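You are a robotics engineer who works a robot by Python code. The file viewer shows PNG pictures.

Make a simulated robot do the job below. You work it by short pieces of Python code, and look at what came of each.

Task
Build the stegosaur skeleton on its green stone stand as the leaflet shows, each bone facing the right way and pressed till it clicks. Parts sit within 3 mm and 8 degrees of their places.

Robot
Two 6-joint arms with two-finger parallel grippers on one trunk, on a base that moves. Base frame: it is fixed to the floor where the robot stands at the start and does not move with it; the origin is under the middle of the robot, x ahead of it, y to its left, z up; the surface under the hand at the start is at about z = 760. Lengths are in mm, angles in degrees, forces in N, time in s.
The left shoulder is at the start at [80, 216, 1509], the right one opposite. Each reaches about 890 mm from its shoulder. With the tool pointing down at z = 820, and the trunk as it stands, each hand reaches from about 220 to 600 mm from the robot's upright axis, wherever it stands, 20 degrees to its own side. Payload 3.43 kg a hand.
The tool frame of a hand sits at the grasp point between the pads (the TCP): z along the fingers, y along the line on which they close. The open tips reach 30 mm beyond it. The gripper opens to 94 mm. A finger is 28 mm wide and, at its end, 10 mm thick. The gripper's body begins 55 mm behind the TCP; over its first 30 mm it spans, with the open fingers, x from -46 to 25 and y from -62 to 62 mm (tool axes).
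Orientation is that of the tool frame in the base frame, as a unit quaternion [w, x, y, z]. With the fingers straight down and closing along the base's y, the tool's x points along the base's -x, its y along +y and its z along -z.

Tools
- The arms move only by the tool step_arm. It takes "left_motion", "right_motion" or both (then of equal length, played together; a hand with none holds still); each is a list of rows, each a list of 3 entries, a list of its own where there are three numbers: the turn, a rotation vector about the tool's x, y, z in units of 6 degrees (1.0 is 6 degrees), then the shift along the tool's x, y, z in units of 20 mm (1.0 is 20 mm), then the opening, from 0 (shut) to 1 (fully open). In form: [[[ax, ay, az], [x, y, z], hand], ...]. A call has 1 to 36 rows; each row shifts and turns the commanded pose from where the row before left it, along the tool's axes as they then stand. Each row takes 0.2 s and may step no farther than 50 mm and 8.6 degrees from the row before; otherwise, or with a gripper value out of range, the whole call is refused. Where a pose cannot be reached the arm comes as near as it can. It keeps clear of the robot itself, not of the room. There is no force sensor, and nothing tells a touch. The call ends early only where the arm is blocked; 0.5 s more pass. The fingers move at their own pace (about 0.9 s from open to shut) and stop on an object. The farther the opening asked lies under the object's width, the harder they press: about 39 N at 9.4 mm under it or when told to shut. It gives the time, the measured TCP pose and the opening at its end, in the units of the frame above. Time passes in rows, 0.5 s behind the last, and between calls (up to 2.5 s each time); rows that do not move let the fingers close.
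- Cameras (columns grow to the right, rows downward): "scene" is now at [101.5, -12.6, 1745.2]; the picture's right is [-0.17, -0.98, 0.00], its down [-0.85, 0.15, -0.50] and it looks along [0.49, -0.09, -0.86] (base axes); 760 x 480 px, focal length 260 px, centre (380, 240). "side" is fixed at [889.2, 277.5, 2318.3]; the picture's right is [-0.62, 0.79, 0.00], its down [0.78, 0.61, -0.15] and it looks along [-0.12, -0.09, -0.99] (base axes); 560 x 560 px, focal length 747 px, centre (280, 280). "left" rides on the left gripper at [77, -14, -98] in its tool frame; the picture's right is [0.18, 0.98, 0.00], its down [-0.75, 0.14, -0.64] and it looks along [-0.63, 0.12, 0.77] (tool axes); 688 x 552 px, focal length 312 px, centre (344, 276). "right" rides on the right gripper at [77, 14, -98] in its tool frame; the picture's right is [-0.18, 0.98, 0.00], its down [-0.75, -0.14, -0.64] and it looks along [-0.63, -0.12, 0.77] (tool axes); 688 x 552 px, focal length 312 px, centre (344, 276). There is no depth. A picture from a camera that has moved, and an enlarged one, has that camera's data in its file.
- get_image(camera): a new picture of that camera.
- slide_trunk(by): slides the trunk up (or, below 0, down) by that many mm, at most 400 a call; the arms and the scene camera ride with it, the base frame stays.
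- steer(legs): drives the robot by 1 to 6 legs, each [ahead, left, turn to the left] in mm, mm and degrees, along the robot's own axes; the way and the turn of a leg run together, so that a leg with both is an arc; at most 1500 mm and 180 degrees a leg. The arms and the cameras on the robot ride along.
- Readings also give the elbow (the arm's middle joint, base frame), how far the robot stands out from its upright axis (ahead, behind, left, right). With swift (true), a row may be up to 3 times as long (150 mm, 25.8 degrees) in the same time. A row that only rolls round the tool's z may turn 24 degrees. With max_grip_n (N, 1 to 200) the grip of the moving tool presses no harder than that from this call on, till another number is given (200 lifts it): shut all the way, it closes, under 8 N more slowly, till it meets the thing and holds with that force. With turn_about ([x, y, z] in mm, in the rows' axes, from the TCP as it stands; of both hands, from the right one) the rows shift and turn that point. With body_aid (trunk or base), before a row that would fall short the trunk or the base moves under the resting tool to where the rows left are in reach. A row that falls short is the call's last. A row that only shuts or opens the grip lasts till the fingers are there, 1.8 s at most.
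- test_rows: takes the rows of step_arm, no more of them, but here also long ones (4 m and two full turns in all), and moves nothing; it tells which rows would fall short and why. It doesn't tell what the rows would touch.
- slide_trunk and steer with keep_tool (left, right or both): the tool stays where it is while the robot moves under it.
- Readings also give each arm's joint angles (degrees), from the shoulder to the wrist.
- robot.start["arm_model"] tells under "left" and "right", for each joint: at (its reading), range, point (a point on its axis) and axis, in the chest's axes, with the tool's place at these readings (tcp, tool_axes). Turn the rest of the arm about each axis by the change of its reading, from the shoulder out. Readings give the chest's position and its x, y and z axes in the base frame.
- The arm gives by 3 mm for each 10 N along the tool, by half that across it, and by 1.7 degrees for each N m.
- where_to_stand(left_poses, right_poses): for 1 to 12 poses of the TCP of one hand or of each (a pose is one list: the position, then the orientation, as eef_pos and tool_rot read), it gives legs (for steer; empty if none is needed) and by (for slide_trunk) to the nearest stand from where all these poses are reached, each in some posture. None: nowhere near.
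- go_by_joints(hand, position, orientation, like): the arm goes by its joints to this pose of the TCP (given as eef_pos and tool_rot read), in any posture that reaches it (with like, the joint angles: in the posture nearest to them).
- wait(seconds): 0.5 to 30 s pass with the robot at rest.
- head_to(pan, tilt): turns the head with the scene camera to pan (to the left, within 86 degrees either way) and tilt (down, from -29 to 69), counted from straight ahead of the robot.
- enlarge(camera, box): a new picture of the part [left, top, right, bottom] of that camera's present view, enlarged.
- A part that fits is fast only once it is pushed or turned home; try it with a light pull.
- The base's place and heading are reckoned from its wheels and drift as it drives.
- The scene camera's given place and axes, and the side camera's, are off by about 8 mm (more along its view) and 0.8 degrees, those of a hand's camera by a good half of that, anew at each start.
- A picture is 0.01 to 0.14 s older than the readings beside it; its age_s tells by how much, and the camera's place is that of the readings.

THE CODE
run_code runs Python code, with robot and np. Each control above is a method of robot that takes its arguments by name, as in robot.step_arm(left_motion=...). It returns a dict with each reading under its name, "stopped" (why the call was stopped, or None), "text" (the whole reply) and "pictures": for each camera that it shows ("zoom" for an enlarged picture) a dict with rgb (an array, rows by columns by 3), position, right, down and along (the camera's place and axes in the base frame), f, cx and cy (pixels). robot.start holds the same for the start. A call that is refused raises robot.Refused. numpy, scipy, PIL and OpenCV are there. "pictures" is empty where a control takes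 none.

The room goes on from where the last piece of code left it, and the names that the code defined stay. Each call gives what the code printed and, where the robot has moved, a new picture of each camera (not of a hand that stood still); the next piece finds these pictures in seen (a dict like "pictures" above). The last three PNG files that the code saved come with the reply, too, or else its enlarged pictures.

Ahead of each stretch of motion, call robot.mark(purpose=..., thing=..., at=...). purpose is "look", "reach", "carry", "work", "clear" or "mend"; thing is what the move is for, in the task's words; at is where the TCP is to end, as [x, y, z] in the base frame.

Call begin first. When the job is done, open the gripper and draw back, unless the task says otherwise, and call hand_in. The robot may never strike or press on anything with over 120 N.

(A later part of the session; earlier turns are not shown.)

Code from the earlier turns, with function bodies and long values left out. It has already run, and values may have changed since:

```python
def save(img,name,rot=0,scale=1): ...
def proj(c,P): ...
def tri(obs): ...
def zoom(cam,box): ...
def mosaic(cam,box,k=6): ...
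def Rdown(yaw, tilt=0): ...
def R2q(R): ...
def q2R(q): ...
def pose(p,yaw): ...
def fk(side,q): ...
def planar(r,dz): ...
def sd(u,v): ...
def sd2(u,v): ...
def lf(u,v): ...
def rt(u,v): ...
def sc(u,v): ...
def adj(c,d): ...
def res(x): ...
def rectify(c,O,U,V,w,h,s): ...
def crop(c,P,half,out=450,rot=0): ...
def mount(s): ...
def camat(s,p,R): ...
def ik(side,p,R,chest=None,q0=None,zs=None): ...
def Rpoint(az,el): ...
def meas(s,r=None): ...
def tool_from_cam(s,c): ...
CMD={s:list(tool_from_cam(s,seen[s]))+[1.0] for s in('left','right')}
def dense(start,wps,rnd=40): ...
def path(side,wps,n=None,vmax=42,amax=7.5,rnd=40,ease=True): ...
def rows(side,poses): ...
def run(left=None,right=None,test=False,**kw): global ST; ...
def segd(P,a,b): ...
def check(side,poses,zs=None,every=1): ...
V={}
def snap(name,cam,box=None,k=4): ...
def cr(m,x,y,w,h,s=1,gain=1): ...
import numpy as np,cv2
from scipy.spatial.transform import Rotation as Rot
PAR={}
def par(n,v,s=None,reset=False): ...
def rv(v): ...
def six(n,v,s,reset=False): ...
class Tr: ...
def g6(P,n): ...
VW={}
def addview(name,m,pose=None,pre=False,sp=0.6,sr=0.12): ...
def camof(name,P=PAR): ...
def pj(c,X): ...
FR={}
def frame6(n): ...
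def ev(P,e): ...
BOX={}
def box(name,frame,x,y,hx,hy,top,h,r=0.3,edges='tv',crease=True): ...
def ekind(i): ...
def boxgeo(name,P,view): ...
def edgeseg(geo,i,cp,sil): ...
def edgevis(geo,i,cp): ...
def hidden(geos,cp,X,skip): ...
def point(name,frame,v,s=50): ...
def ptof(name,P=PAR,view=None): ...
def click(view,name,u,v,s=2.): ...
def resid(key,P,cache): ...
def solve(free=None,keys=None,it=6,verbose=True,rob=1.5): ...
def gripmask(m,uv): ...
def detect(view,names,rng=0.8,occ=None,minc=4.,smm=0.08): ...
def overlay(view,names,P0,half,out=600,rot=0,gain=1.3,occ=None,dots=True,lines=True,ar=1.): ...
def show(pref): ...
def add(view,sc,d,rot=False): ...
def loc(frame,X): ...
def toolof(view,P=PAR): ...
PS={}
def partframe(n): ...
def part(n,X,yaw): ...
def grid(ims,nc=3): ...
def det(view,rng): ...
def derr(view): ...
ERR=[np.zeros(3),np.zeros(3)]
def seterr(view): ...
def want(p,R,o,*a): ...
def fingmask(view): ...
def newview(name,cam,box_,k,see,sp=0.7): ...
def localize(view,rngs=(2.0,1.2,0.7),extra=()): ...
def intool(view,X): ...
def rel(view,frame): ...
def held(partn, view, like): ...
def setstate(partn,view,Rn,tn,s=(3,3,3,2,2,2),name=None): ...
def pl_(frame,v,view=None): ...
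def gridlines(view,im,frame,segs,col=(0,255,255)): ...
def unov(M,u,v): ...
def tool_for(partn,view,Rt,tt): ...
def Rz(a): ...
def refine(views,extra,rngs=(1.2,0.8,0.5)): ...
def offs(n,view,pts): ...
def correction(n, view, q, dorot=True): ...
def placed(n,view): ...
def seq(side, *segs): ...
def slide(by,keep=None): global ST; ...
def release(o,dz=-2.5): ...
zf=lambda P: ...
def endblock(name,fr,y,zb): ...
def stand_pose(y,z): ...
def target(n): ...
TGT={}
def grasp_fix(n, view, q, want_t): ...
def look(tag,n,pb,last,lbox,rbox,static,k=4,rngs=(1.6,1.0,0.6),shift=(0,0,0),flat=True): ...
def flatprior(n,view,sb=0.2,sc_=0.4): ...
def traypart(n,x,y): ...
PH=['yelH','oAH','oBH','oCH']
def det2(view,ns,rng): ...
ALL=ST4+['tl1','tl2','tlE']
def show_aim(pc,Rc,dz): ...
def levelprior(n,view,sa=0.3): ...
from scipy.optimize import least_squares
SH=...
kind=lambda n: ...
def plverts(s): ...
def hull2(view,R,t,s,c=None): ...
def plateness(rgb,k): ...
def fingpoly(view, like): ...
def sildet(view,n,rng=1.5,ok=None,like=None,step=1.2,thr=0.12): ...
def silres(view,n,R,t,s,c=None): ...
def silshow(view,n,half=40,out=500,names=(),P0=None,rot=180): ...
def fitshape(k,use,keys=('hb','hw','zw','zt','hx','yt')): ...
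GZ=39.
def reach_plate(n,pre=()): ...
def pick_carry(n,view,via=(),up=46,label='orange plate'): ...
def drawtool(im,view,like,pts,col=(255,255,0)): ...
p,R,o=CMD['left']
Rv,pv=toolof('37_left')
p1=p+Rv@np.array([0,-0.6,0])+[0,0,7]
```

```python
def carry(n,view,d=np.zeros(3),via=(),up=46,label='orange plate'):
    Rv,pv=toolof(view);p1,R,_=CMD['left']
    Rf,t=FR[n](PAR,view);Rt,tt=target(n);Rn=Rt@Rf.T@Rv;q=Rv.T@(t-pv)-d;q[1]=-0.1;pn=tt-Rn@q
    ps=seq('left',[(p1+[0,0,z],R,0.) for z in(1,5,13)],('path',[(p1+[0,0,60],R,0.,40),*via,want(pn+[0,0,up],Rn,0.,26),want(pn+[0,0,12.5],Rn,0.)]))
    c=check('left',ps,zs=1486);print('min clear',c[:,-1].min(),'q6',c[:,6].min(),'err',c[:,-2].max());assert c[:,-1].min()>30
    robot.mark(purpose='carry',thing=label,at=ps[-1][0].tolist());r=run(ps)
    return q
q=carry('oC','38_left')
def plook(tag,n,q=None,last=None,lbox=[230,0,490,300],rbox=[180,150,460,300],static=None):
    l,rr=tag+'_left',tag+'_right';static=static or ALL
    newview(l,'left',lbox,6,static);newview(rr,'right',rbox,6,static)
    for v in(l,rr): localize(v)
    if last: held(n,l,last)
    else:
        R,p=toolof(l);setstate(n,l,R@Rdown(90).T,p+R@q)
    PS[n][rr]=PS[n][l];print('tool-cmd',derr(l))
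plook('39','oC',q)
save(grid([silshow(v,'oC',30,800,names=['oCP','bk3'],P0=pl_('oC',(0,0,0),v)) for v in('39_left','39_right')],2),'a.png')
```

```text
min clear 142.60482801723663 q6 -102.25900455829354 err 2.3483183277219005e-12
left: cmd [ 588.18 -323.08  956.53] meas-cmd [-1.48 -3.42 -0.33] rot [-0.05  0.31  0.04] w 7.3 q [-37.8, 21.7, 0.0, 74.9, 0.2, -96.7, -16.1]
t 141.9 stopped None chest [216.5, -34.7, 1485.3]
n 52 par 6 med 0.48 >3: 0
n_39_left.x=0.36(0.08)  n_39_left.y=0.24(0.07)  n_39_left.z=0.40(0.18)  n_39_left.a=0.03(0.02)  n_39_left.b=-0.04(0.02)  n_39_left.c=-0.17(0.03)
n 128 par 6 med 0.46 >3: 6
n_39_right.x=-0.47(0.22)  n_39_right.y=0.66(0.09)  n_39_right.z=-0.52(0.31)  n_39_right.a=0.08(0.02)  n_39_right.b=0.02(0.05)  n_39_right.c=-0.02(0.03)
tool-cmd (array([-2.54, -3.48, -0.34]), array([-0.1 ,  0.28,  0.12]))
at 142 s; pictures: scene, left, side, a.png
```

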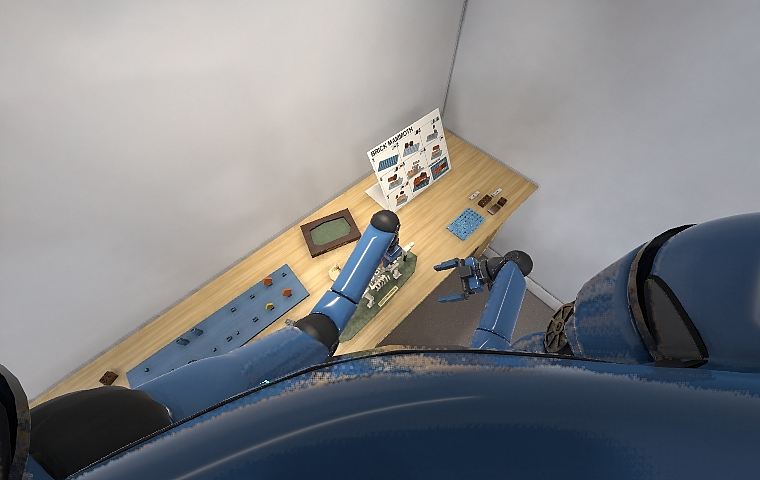

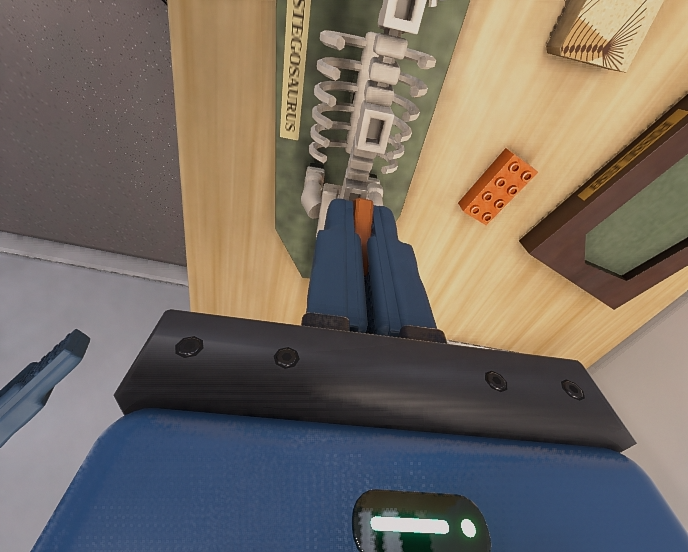

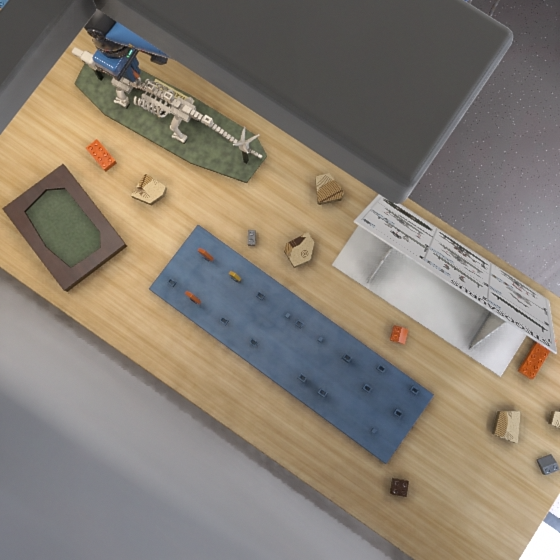

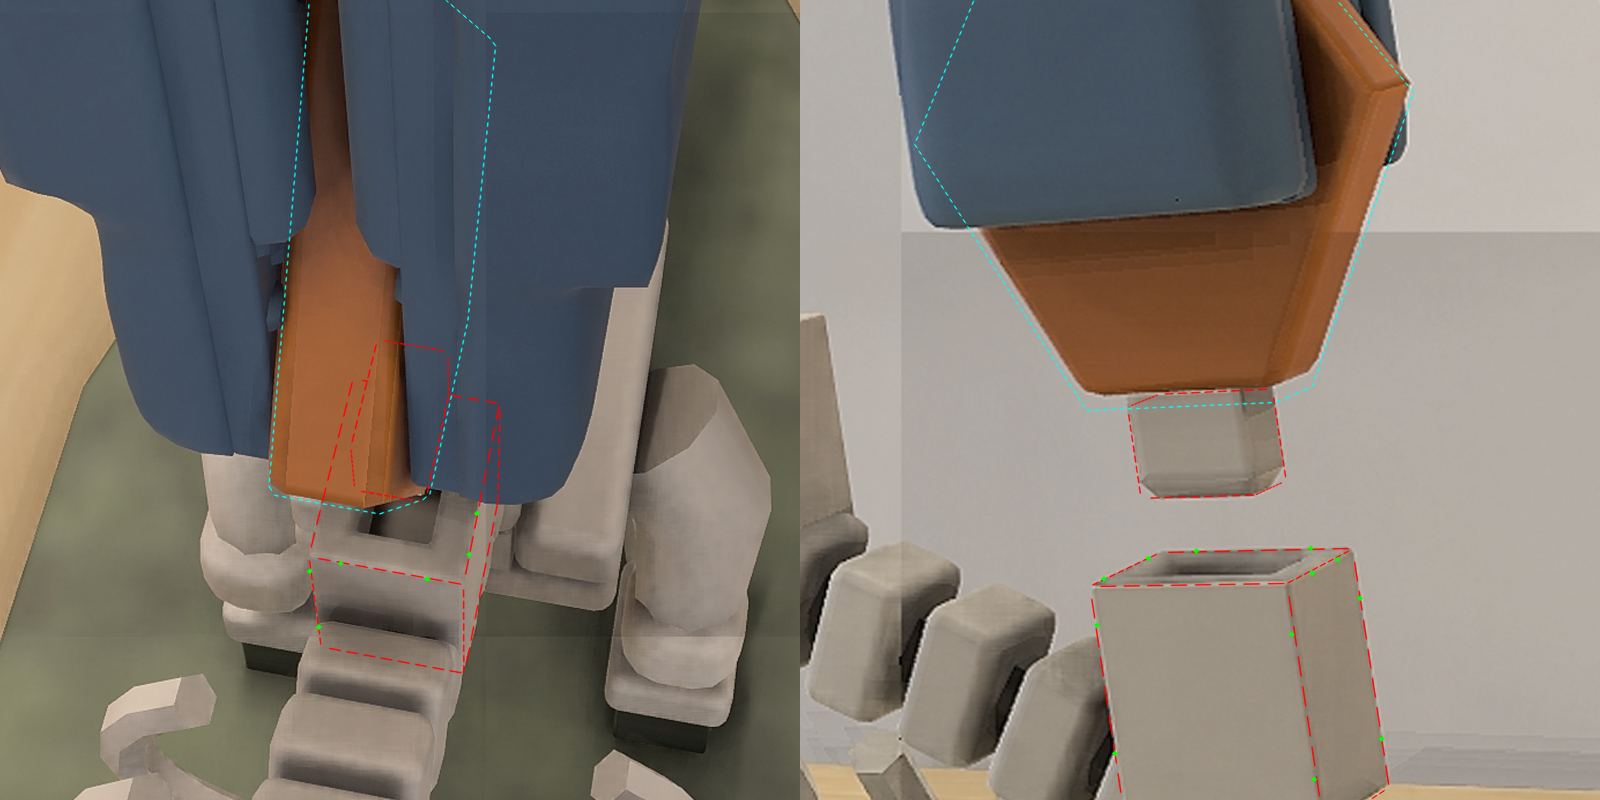

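```python
def plfit(n,tag,rngs=(1.8,1.0,0.7)):
    l,rr=tag+'_left',tag+'_right';Rv,pv=toolof(l);R0=Rv@Rdown(90).T;k=kind(n);s=SH[k]
    q0,a0=rel(l,n);x=np.r_[q0,a0];x0=x.copy()
    pose=lambda x:(R0@rv(x[3:]),pv+Rv@x[:3])
    for rng in rngs:
        R,t=pose(x);setstate(n,l,R,t);PS[n][rr]=PS[n][l]
        nl=sildet(l,n,rng,ok=lambda P:P[1]>s['hw']-(3 if k=='o' else 14) and P[2]<s['zw']+5,step=0.7)
        nr=sildet(rr,n,rng,ok=lambda P:P[2]<s['zw']+1,like=l,step=0.7)
        def f(x):
            R,t=pose(x);o=[]
            for v in(l,rr):
                sc=V[v]['f']/np.linalg.norm(t-V[v]['position']);o.append(silres(v,n,R,t,s)/sc/0.25)
            return np.r_[np.concatenate(o),(x[0]-x0[0])/1.5,(x[1]+0.1)/0.06,(x[2]-x0[2])/1.5,x[3]/1.0,x[4]/0.1,(x[5]+0.1)/0.2]
        r=least_squares(f,x,loss='soft_l1',f_scale=1.0,x_scale=1.0,diff_step=None);x=r.x
    R,t=pose(x);setstate(n,l,R,t);PS[n][rr]=PS[n][l]
    print('pts',nl,nr,'med',np.median(np.abs(r.fun))*0.25,'in tool',x[:3],x[3:],'was',q0,a0);offs(n,l,[(0,0,0),(0,0,-7)])
def plshow(n,tag,half=24):
    save(grid([silshow(v,n,half,800,names=[n+'P',TGT[n]],P0=pl_(n,(0,0,0),v)) for v in(tag+'_left',tag+'_right')],2),'a.png')
plfit('oC','39');plshow('oC','39')
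ph,Rh=correction('oC','39_left',(0,0,-7));print(ph,CMD['left'][0],np.degrees(Rot.from_matrix(Rh@CMD['left'][1].T).as_rotvec()))
```

```text
pts 17 66 med 0.06557229783796671 in tool [-0.49 -0.08 44.11] [-1.11  0.02 -0.1 ] was [-0.14 -0.1  45.26] [ 0.  0. -0.]
rot [-1.09  0.23 -0.25]
(0, 0, 0) [ 0.32 -0.55 13.61]
(0, 0, -7) [ 0.29 -0.68 13.61]
[ 587.72 -323.43  942.93] [ 588.18 -323.08  956.53] [ 1.11 -0.07  0.25]
at 142 s; pictures: a.png
```

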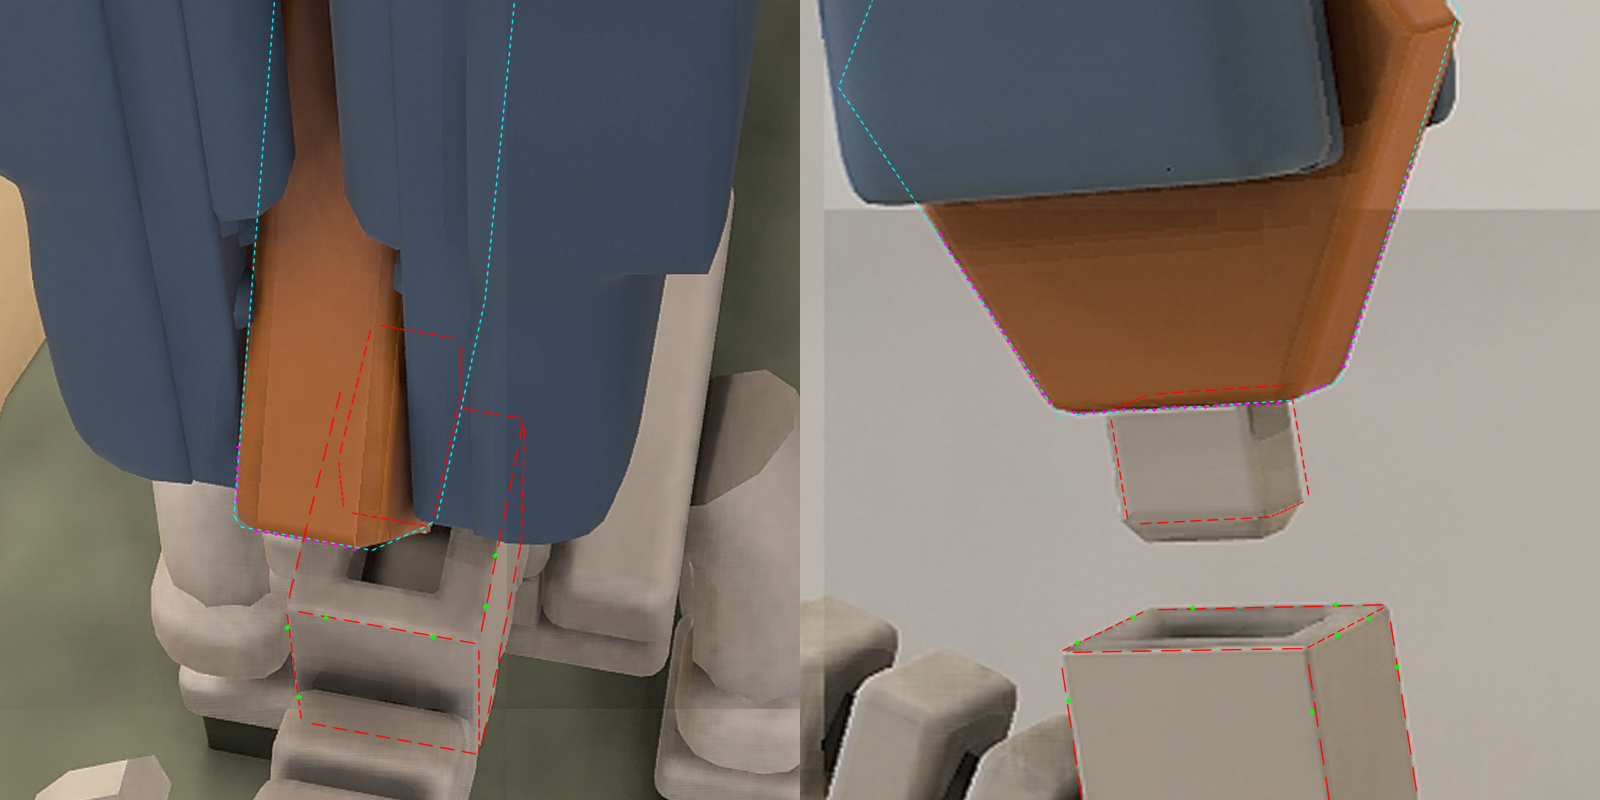

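```python
def press(n,ph,Rh,label,zs=(10.5,7.5,4.5,1.5,-1.5,-4.5,-7.5,-8.5,-8.5,-4,0,2.2)):
    robot.mark(purpose='work',thing=label+' (press home, light pull)',at=ph.tolist())
    return run([(ph+[0,0,z],Rh,0.) for z in zs])
ph=ph+[0.02,-0.15,0]
press('oC',ph,Rh,'orange plate')
plook('40','oC',last='39_left');plfit('oC','40',(2.2,1.2,0.7));plshow('oC','40')
```

```text
left: cmd [ 587.74 -323.58  945.13] meas-cmd [-1.84 -2.12 -1.73] rot [-0.65  0.1  -0.13] w 7.3 q [-38.1, 22.0, 0.0, 72.1, -0.3, -94.6, -15.8]
t 144.5 stopped None chest [216.2, -35.1, 1485.0]
n 48 par 6 med 0.43 >3: 1
n_40_left.x=0.93(0.08)  n_40_left.y=-0.19(0.07)  n_40_left.z=0.03(0.19)  n_40_left.a=0.02(0.02)  n_40_left.b=0.07(0.02)  n_40_left.c=-0.01(0.04)
n 132 par 6 med 0.55 >3: 6
n_40_right.x=0.50(0.21)  n_40_right.y=1.06(0.09)  n_40_right.z=-0.87(0.32)  n_40_right.a=0.12(0.02)  n_40_right.b=0.05(0.05)  n_40_right.c=-0.03(0.03)
tool-cmd (array([-2.57, -3.43, -2.52]), array([-0.63,  0.05, -0.17]))
pts 18 64 med 0.07503560823884622 in tool [-0.38 -0.09 43.72] [-1.27  0.01 -0.03] was [-0.49 -0.08 44.11] [-1.11  0.02 -0.1 ]
rot [-0.71 -0.16 -0.23]
(0, 0, 0) [ 0.07 -0.41  0.42]
(0, 0, -7) [ 0.09 -0.5   0.42]
at 145 s; pictures: scene, left, side, a.png
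```

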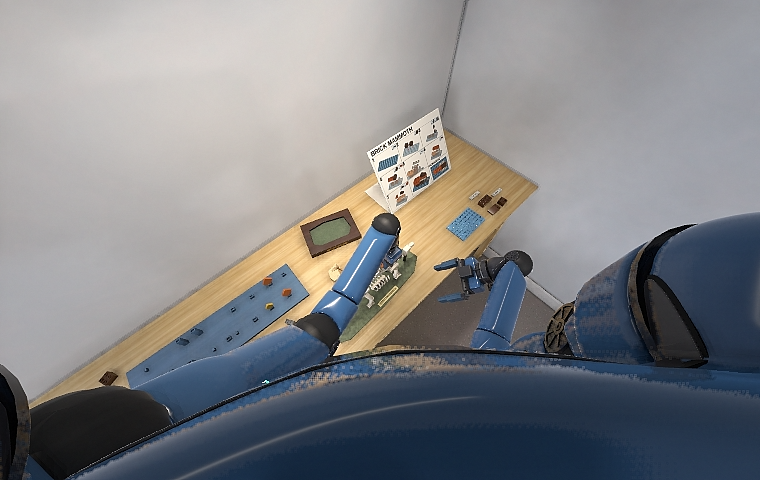

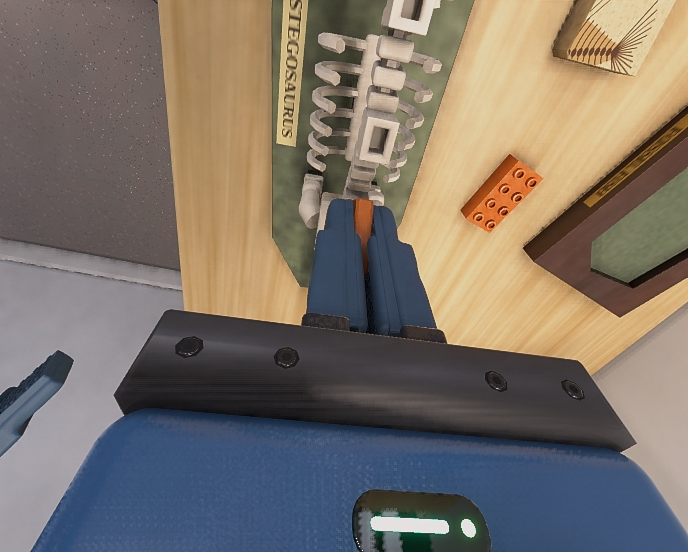

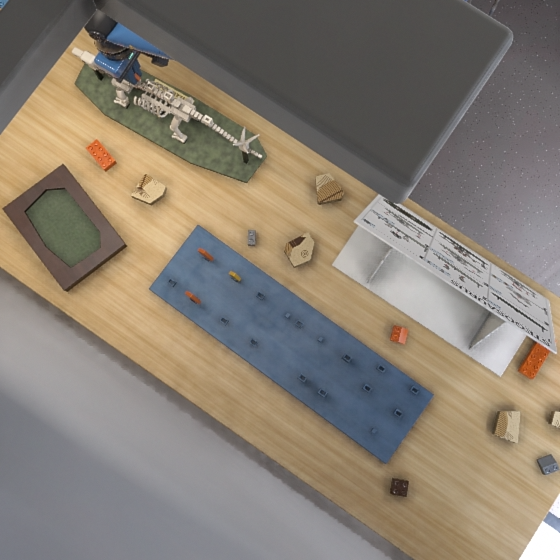

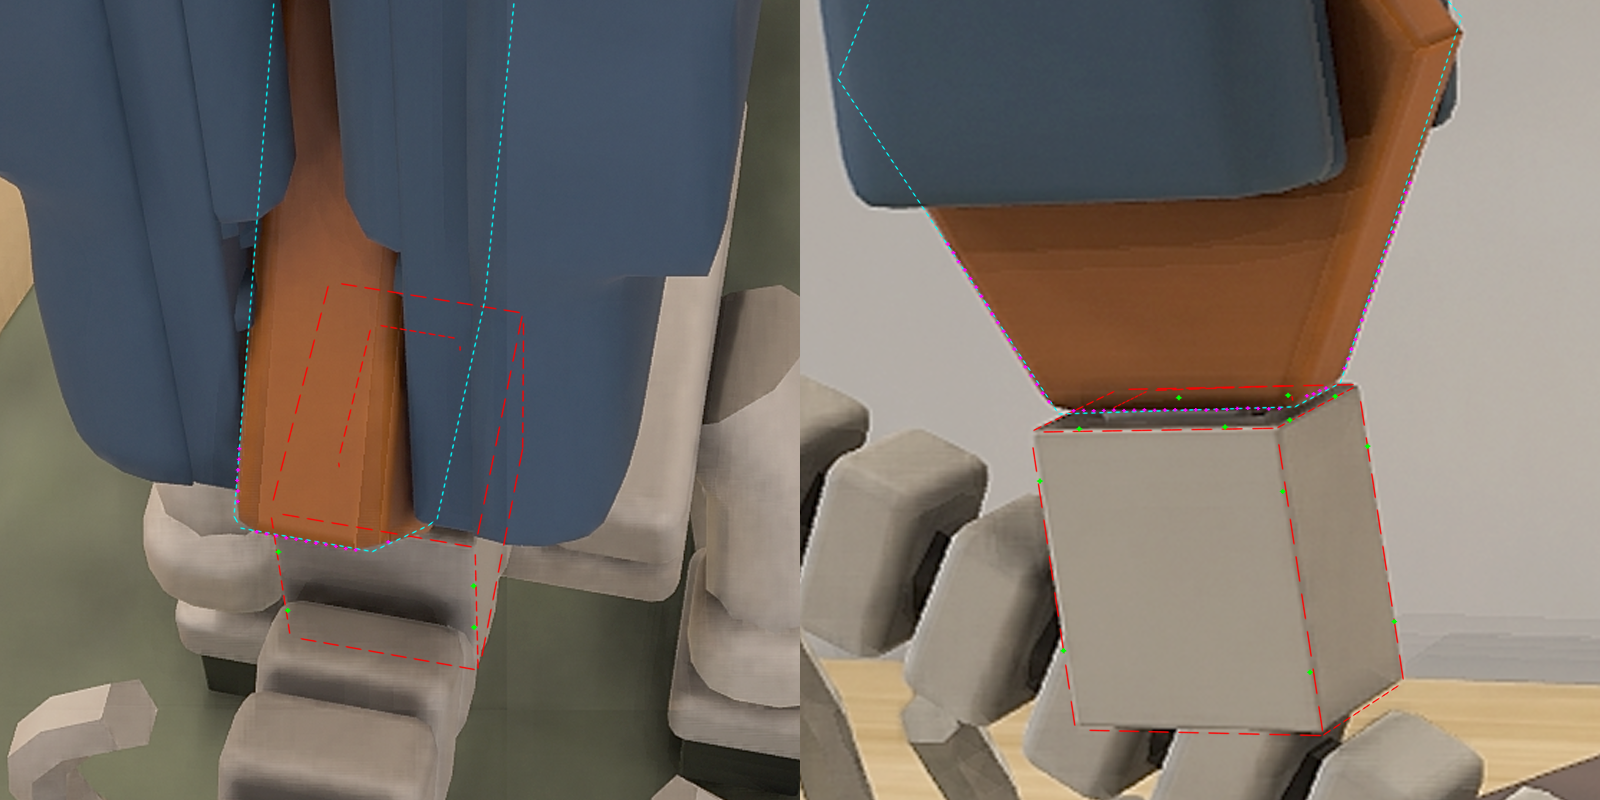

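```python
placed('oC','40_left')
ET=(np.array([-3.9,-3.1,-0.9]),np.array([0.1,0.1,-0.05]));ES=(np.array([-2.7,-3.45,-0.35]),np.array([-0.05,0.2,0.1]))
def next_plate(n,last_label,label,tag,gz,lbox=[60,0,460,320]):
    global GZ
    GZ=gz;p,R,_=CMD['left']
    robot.mark(purpose='clear',thing=last_label,at=(p+[0,0,-2]).tolist());run(release(0.28,-2.0))
    ERR[:]=ET;p,R,_=CMD['left']
    ps=reach_plate(n,pre=[(p+[0,0,74],R,0.28,28)])
    c=check('left',ps,zs=1486);print('min clear',c[:,-1].min(),'q6',c[:,6].min(),'err',c[:,-2].max());print(c[:4,:3]-p);assert c[:,-1].min()>30
    robot.mark(purpose='reach',thing=label,at=ps[-1][0].tolist());run(ps);ERR[:]=ES
    v=tag+'_left';newview(v,'left',lbox,4,PH+['skullH','spkH'] if 'skullH' in BOX and 'spkH' in BOX else PH);localize(v)
    print(derr(v),rel(v,n));sildet(v,n,1.5)
    save(silshow(v,n,42,700,names=[n+'H']),'a.png')
print([b for b in BOX if b.endswith('H') or 'H' in b])
next_plate('oB','orange plate','orange plate','41',45.3)
```

```text
['sHF', 'sHN', 'hoHN', 'hoHF', 'bkRH', 'bkFH', 'nkEH', 'tlEH', 'skullH', 'spkH', 'yelH', 'oAH', 'oBH', 'oCH']
left: cmd [ 587.74 -323.58  943.13] meas-cmd [-1.04 -1.82 -0.43] rot [ 0.07  0.23 -0.05] w 25.9 q [-38.1, 22.4, 0.0, 71.2, -0.5, -94.9, -15.8]
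t 145.3 stopped None chest [216.5, -34.8, 1485.3]
min clear 113.1861645598384 q6 -107.68229508941228 err 1.1406785963749663e-11
[[ 0.    0.   14.58]
 [ 0.    0.   43.74]
 [14.31 19.59 67.96]
 [38.18 52.28 58.13]]
left: cmd [851.21  37.15 829.6 ] meas-cmd [-2.21 -3.35 -2.3 ] rot [0.18 0.02 0.28] w 25.9 q [17.5, 23.7, 0.0, 48.0, -0.1, -71.6, -76.5]
t 148.9 stopped None chest [216.3, -34.8, 1485.3]
n 28 par 6 med 0.34 >3: 0
n_41_left.x=-1.20(0.29)  n_41_left.y=0.29(0.25)  n_41_left.z=0.90(0.18)  n_41_left.a=0.01(0.09)  n_41_left.b=0.14(0.09)  n_41_left.c=-0.07(0.04)
(array([-3.74, -3.1 , -2.38]), array([0.22, 0.17, 0.18])) (array([-0.08, -0.11, 43.82]), array([-0.11, -0.07, -0.28]))
at 149 s; pictures: scene, left, side, a.png
```

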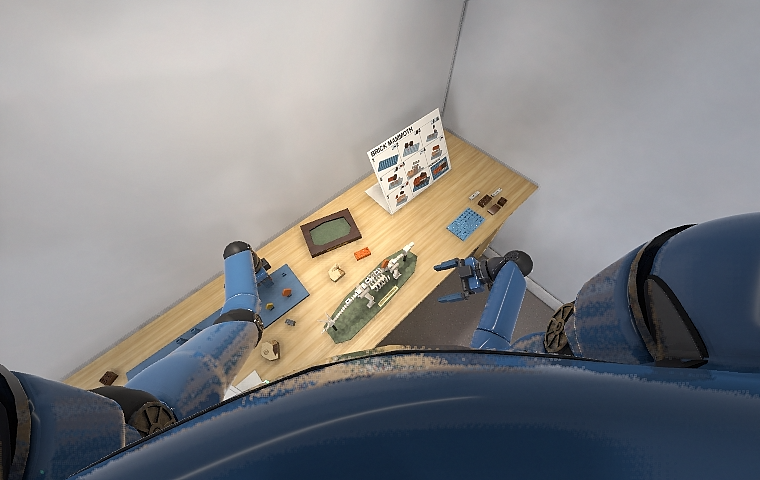

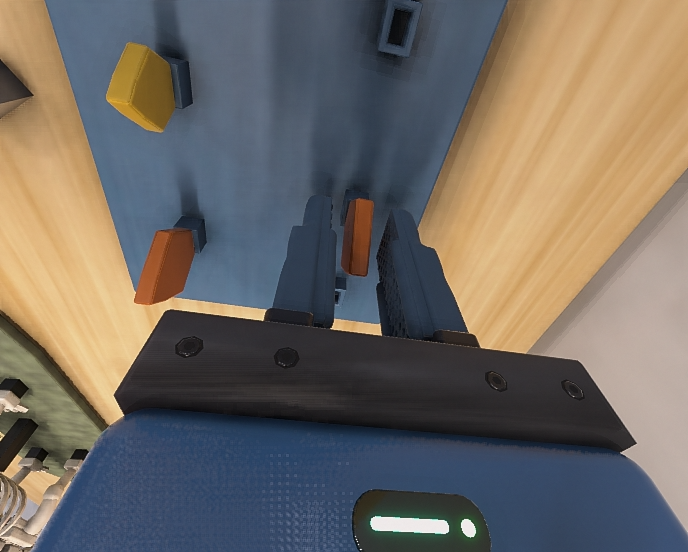

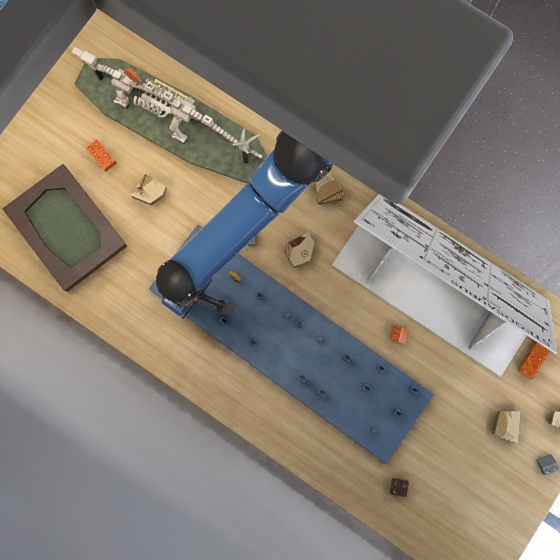

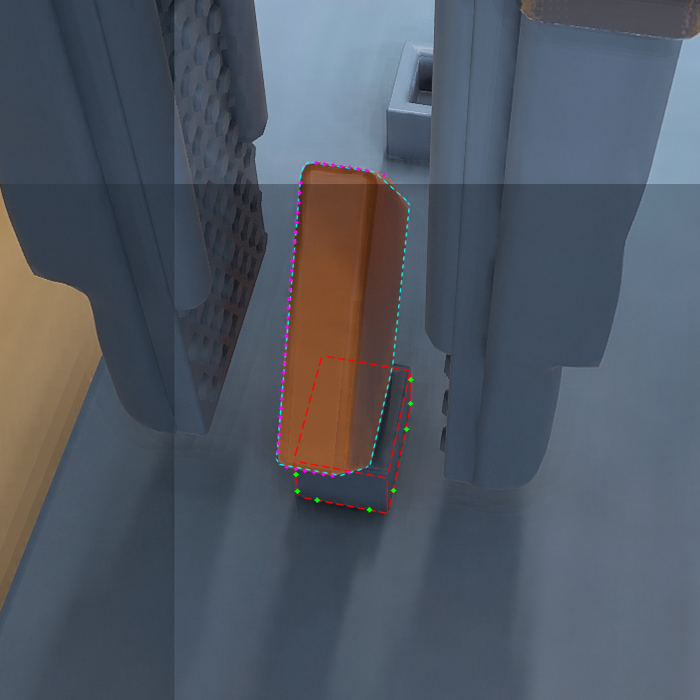

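```python
def grip_carry(n,view,tag,gz,label,**kw):
    d=grasp_fix(n,view,(0,0,0),(0,-0.1,gz));d[np.abs(d)<0.5]=0;d[0]=0 if abs(d[0])<1.5 else d[0];d[2]=0 if abs(d[2])<1.2 else d[2];print('fix',d)
    Rv,pv=toolof(view);p,R,o=CMD['left'];p1=p+Rv@d
    robot.mark(purpose='reach',thing=label,at=p1.tolist())
    r=run(([(p1,R,0.2)] if d.any() else [])+[(p1,R,0.)])
    w=r['left_gripper_width'];assert 5.5<w<8.3,w
    q=carry(n,view,d,label=label,**kw)
    plook(tag,n,q);plfit(n,tag);plshow(n,tag)
    ph,Rh=correction(n,tag+'_left',(0,0,-7));print(ph,CMD['left'][0],np.degrees(Rot.from_matrix(Rh@CMD['left'][1].T).as_rotvec()))
    return ph,Rh
ph,Rh=grip_carry('oB','41_left','42',44.5,'orange plate')
```

```text
fix [0. 0. 0.]
left: cmd [851.21  37.15 829.6 ] meas-cmd [-3.51 -3.05 -1.3 ] rot [0.18 0.02 0.28] w 7.2 q [17.5, 23.6, 0.0, 48.1, -0.1, -71.6, -76.5]
t 149.9 stopped None chest [216.1, -34.7, 1485.3]
min clear 113.00673108119312 q6 -108.28192136326632 err 2.1650331711711473e-12
left: cmd [ 581.79 -281.55  975.23] meas-cmd [-2.89 -1.45  0.27] rot [-0.25  0.2  -0.09] w 7.2 q [-36.6, 14.7, 0.0, 88.5, 0.1, -103.2, -17.1]
t 153.8 stopped None chest [216.3, -34.3, 1485.3]
n 62 par 6 med 0.49 >3: 10
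n_42_left.x=0.17(0.11)  n_42_left.y=-1.00(0.25)  n_42_left.z=0.98(0.21)  n_42_left.a=-0.04(0.08)  n_42_left.b=-0.08(0.03)  n_42_left.c=-0.09(0.04)
n 138 par 6 med 0.6 >3: 6
n_42_right.x=-0.70(0.20)  n_42_right.y=-0.23(0.09)  n_42_right.z=-0.61(0.31)  n_42_right.a=-0.05(0.02)  n_42_right.b=0.02(0.05)  n_42_right.c=0.01(0.03)
tool-cmd (array([-4.24, -2.07, -0.2 ]), array([-0.22,  0.18, -0.15]))
pts 18 62 med 0.08598177953510117 in tool [-0.59 -0.06 43.53] [-1.34  0.01 -0.14] was [-0.08 -0.1  43.82] [0. 0. 0.]
rot [-1.4   0.08 -0.11]
(0, 0, 0) [-1.29  0.95 12.95]
(0, 0, -7) [-1.3   0.77 12.95]
[ 583.3  -283.36  962.28] [ 581.79 -281.55  975.23] [1.4  0.13 0.11]
at 154 s; pictures: scene, left, side, a.png
```

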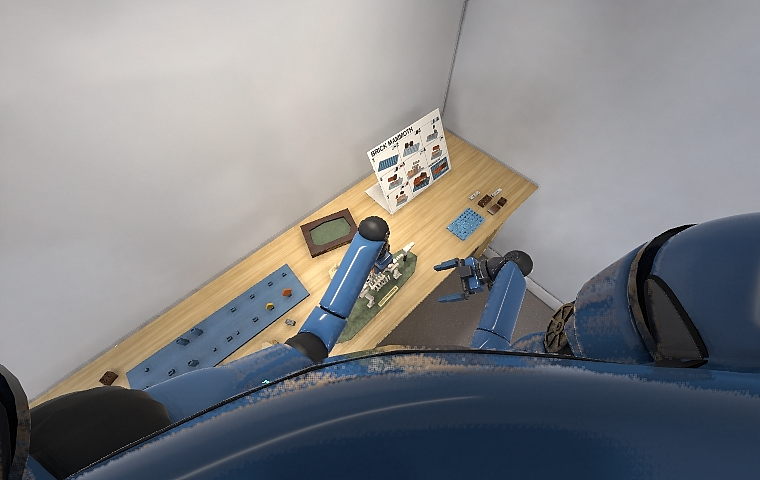

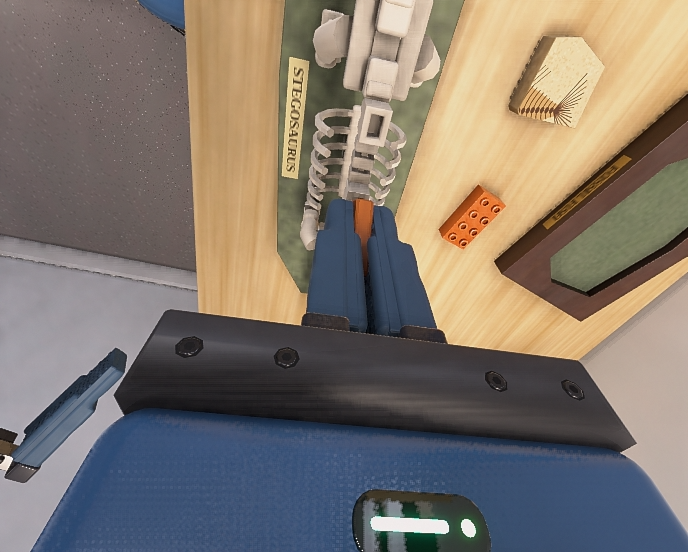

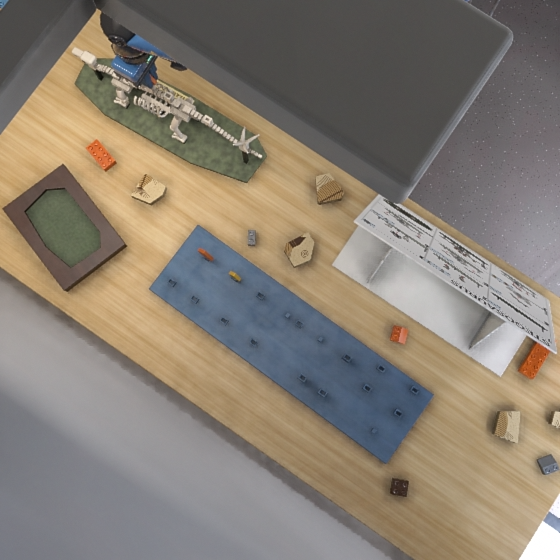

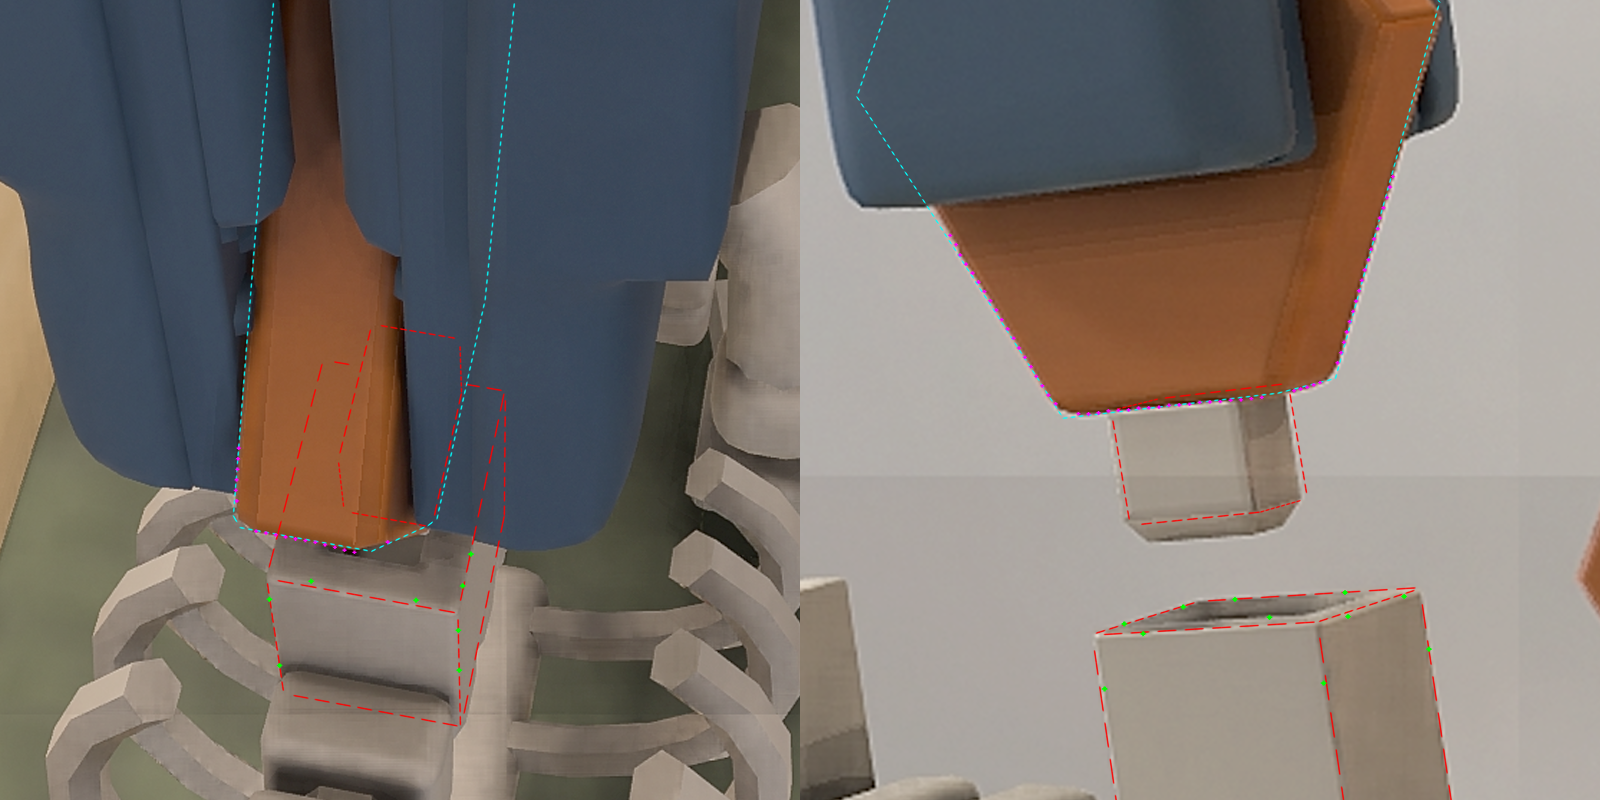

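```python
def corr2(n,view,frac=0.5,bias=(0,0.2,0)):
    # like correction, with only part of the fitted lean (the outline fit leans by about -0.7 degrees even when seated)
    Rt,tt=target(n);Rf,t=FR[n](PAR,view);R,p=toolof(view);pc,Rc,_=V[view]['cmd']['left']
    a=np.degrees(Rot.from_matrix(Rt.T@Rf).as_rotvec());a[0]=(a[0]+0.7) if abs(a[0]+0.7)>0.3 else 0
    dR=rv(-(Rt@a));X=t+Rf@(np.array([0,0,-7.])+bias);Xt=tt+Rt@np.array([0,0,-7.])
    return pc+(Xt+dR@(p-X)-p),dR@Rc
ph,Rh=corr2('oB','42_left');print(ph)
robot.mark(purpose='carry',thing='orange plate',at=(ph+[0,0,10.2]).tolist());run([(ph+[0,0,10.2],Rh,0.)])
plook('43','oB',last='42_left');plfit('oB','43');plshow('oB','43');print(corr2('oB','43_left')[0])
```

```text
[ 583.24 -282.95  962.29]
left: cmd [ 583.24 -282.95  972.49] meas-cmd [-2.24 -1.05 -0.89] rot [-0.24  0.31 -0.2 ] w 7.2 q [-36.5, 15.5, 0.0, 86.8, -0.1, -103.0, -17.2]
t 154.4 stopped None chest [216.3, -34.9, 1485.3]
n 64 par 6 med 0.84 >3: 8
n_43_left.x=0.36(0.10)  n_43_left.y=-1.27(0.11)  n_43_left.z=-0.42(0.17)  n_43_left.a=0.42(0.03)  n_43_left.b=-0.01(0.03)  n_43_left.c=-0.06(0.04)
n 132 par 6 med 0.57 >3: 7
n_43_right.x=-0.69(0.20)  n_43_right.y=-0.22(0.09)  n_43_right.z=-0.71(0.31)  n_43_right.a=-0.05(0.02)  n_43_right.b=0.01(0.05)  n_43_right.c=0.02(0.03)
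tool-cmd (array([-3.39, -2.7 , -1.28]), array([ 0.21,  0.33, -0.26]))
pts 18 62 med 0.0431337716793303 in tool [-0.61 -0.07 43.63] [-1.36  0.01 -0.15] was [-0.59 -0.06 43.53] [-1.34  0.01 -0.14]
rot [-0.27  0.09 -0.12]
(0, 0, 0) [ 0.67 -0.53  9.02]
(0, 0, -7) [ 0.66 -0.57  9.02]
[ 582.4  -282.32  963.47]
at 154 s; pictures: scene, left, side, a.png
```

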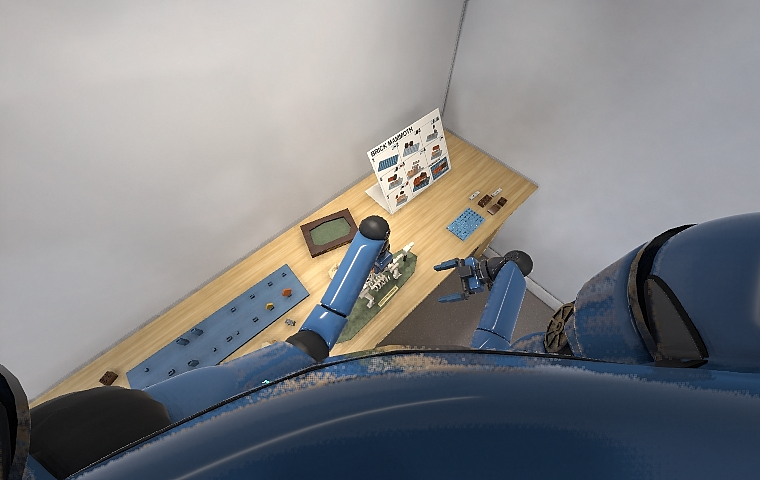

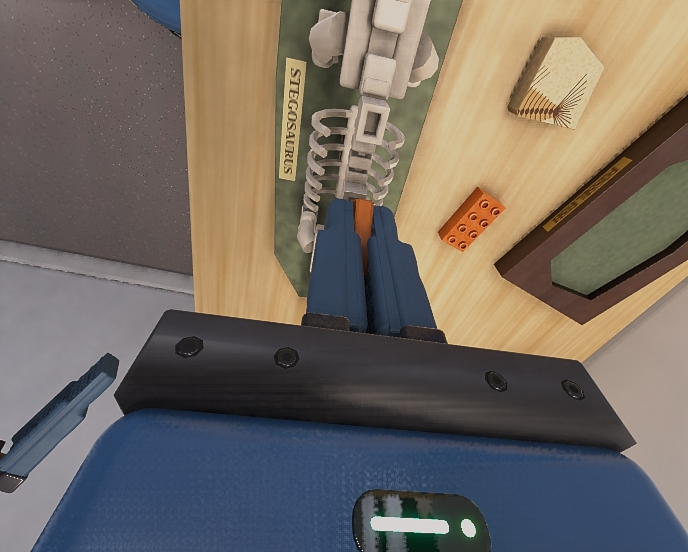

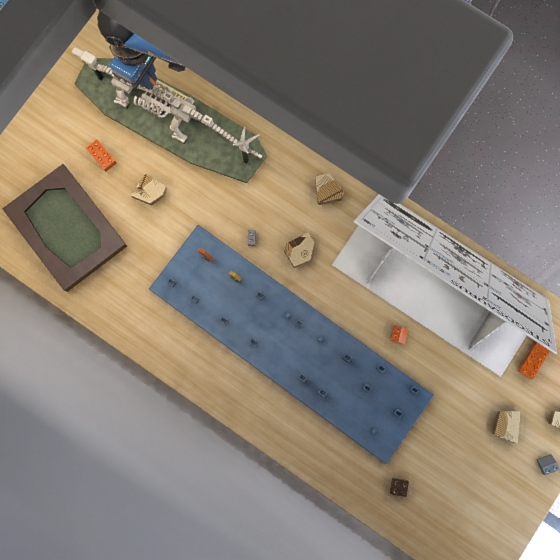

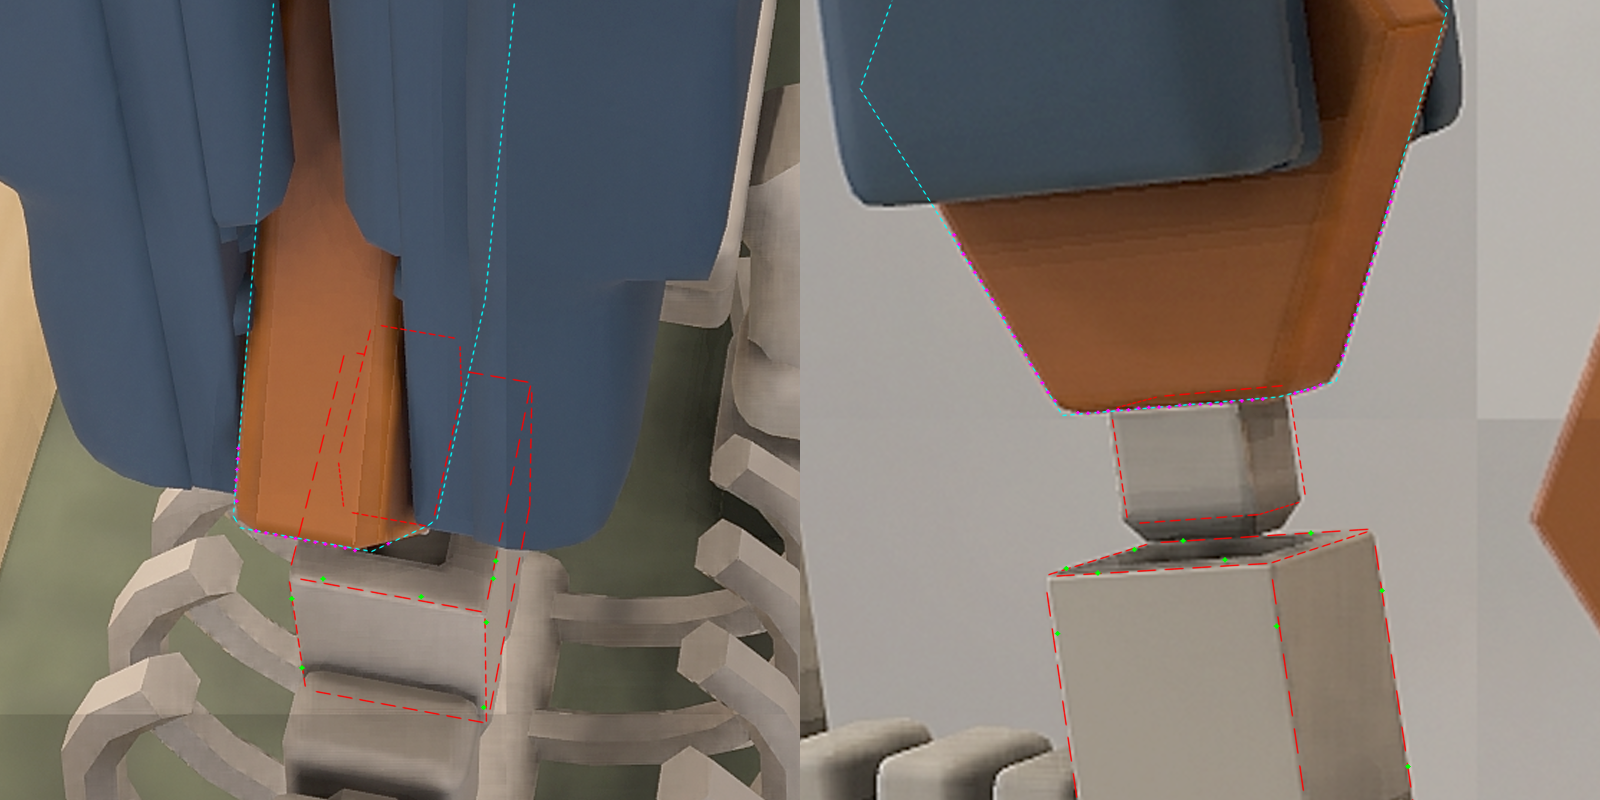

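```python
ph=np.array([582.7,-282.6,963.1])
press('oB',ph,Rh,'orange plate',zs=(7,4.5,1.5,-1.5,-4.5,-7.5,-8.5,-8.5,-4,0,2.2))
plook('44','oB',last='43_left');plfit('oB','44',(2.2,1.2,0.7));plshow('oB','44')
```

```text
left: cmd [ 582.7 -282.6  965.3] meas-cmd [-3.8 -3.2 -1.5] rot [-0.49  0.37 -0.2 ] w 7.2 q [-36.4, 15.0, 0.0, 85.9, 0.0, -101.4, -17.3]
t 156.7 stopped None chest [216.1, -35.2, 1484.9]
n 58 par 6 med 1.12 >3: 10
n_44_left.x=-1.10(0.12)  n_44_left.y=-0.02(0.13)  n_44_left.z=2.13(0.17)  n_44_left.a=0.03(0.04)  n_44_left.b=-0.16(0.04)  n_44_left.c=0.02(0.04)
n 128 par 6 med 0.52 >3: 8
n_44_right.x=-0.24(0.18)  n_44_right.y=-0.67(0.09)  n_44_right.z=-0.08(0.31)  n_44_right.a=-0.05(0.02)  n_44_right.b=-0.05(0.05)  n_44_right.c=-0.01(0.03)
tool-cmd (array([-3.83, -2.22, -1.78]), array([-0.5 ,  0.17, -0.25]))
pts 17 65 med 0.05175124927949861 in tool [-0.89 -0.   44.57] [-1.    0.05 -0.2 ] was [-0.61 -0.07 43.63] [-1.36  0.01 -0.15]
rot [-0.64  0.07 -0.16]
(0, 0, 0) [-0.06 -0.39  0.39]
(0, 0, -7) [-0.07 -0.47  0.39]
at 157 s; pictures: scene, left, side, a.png
```

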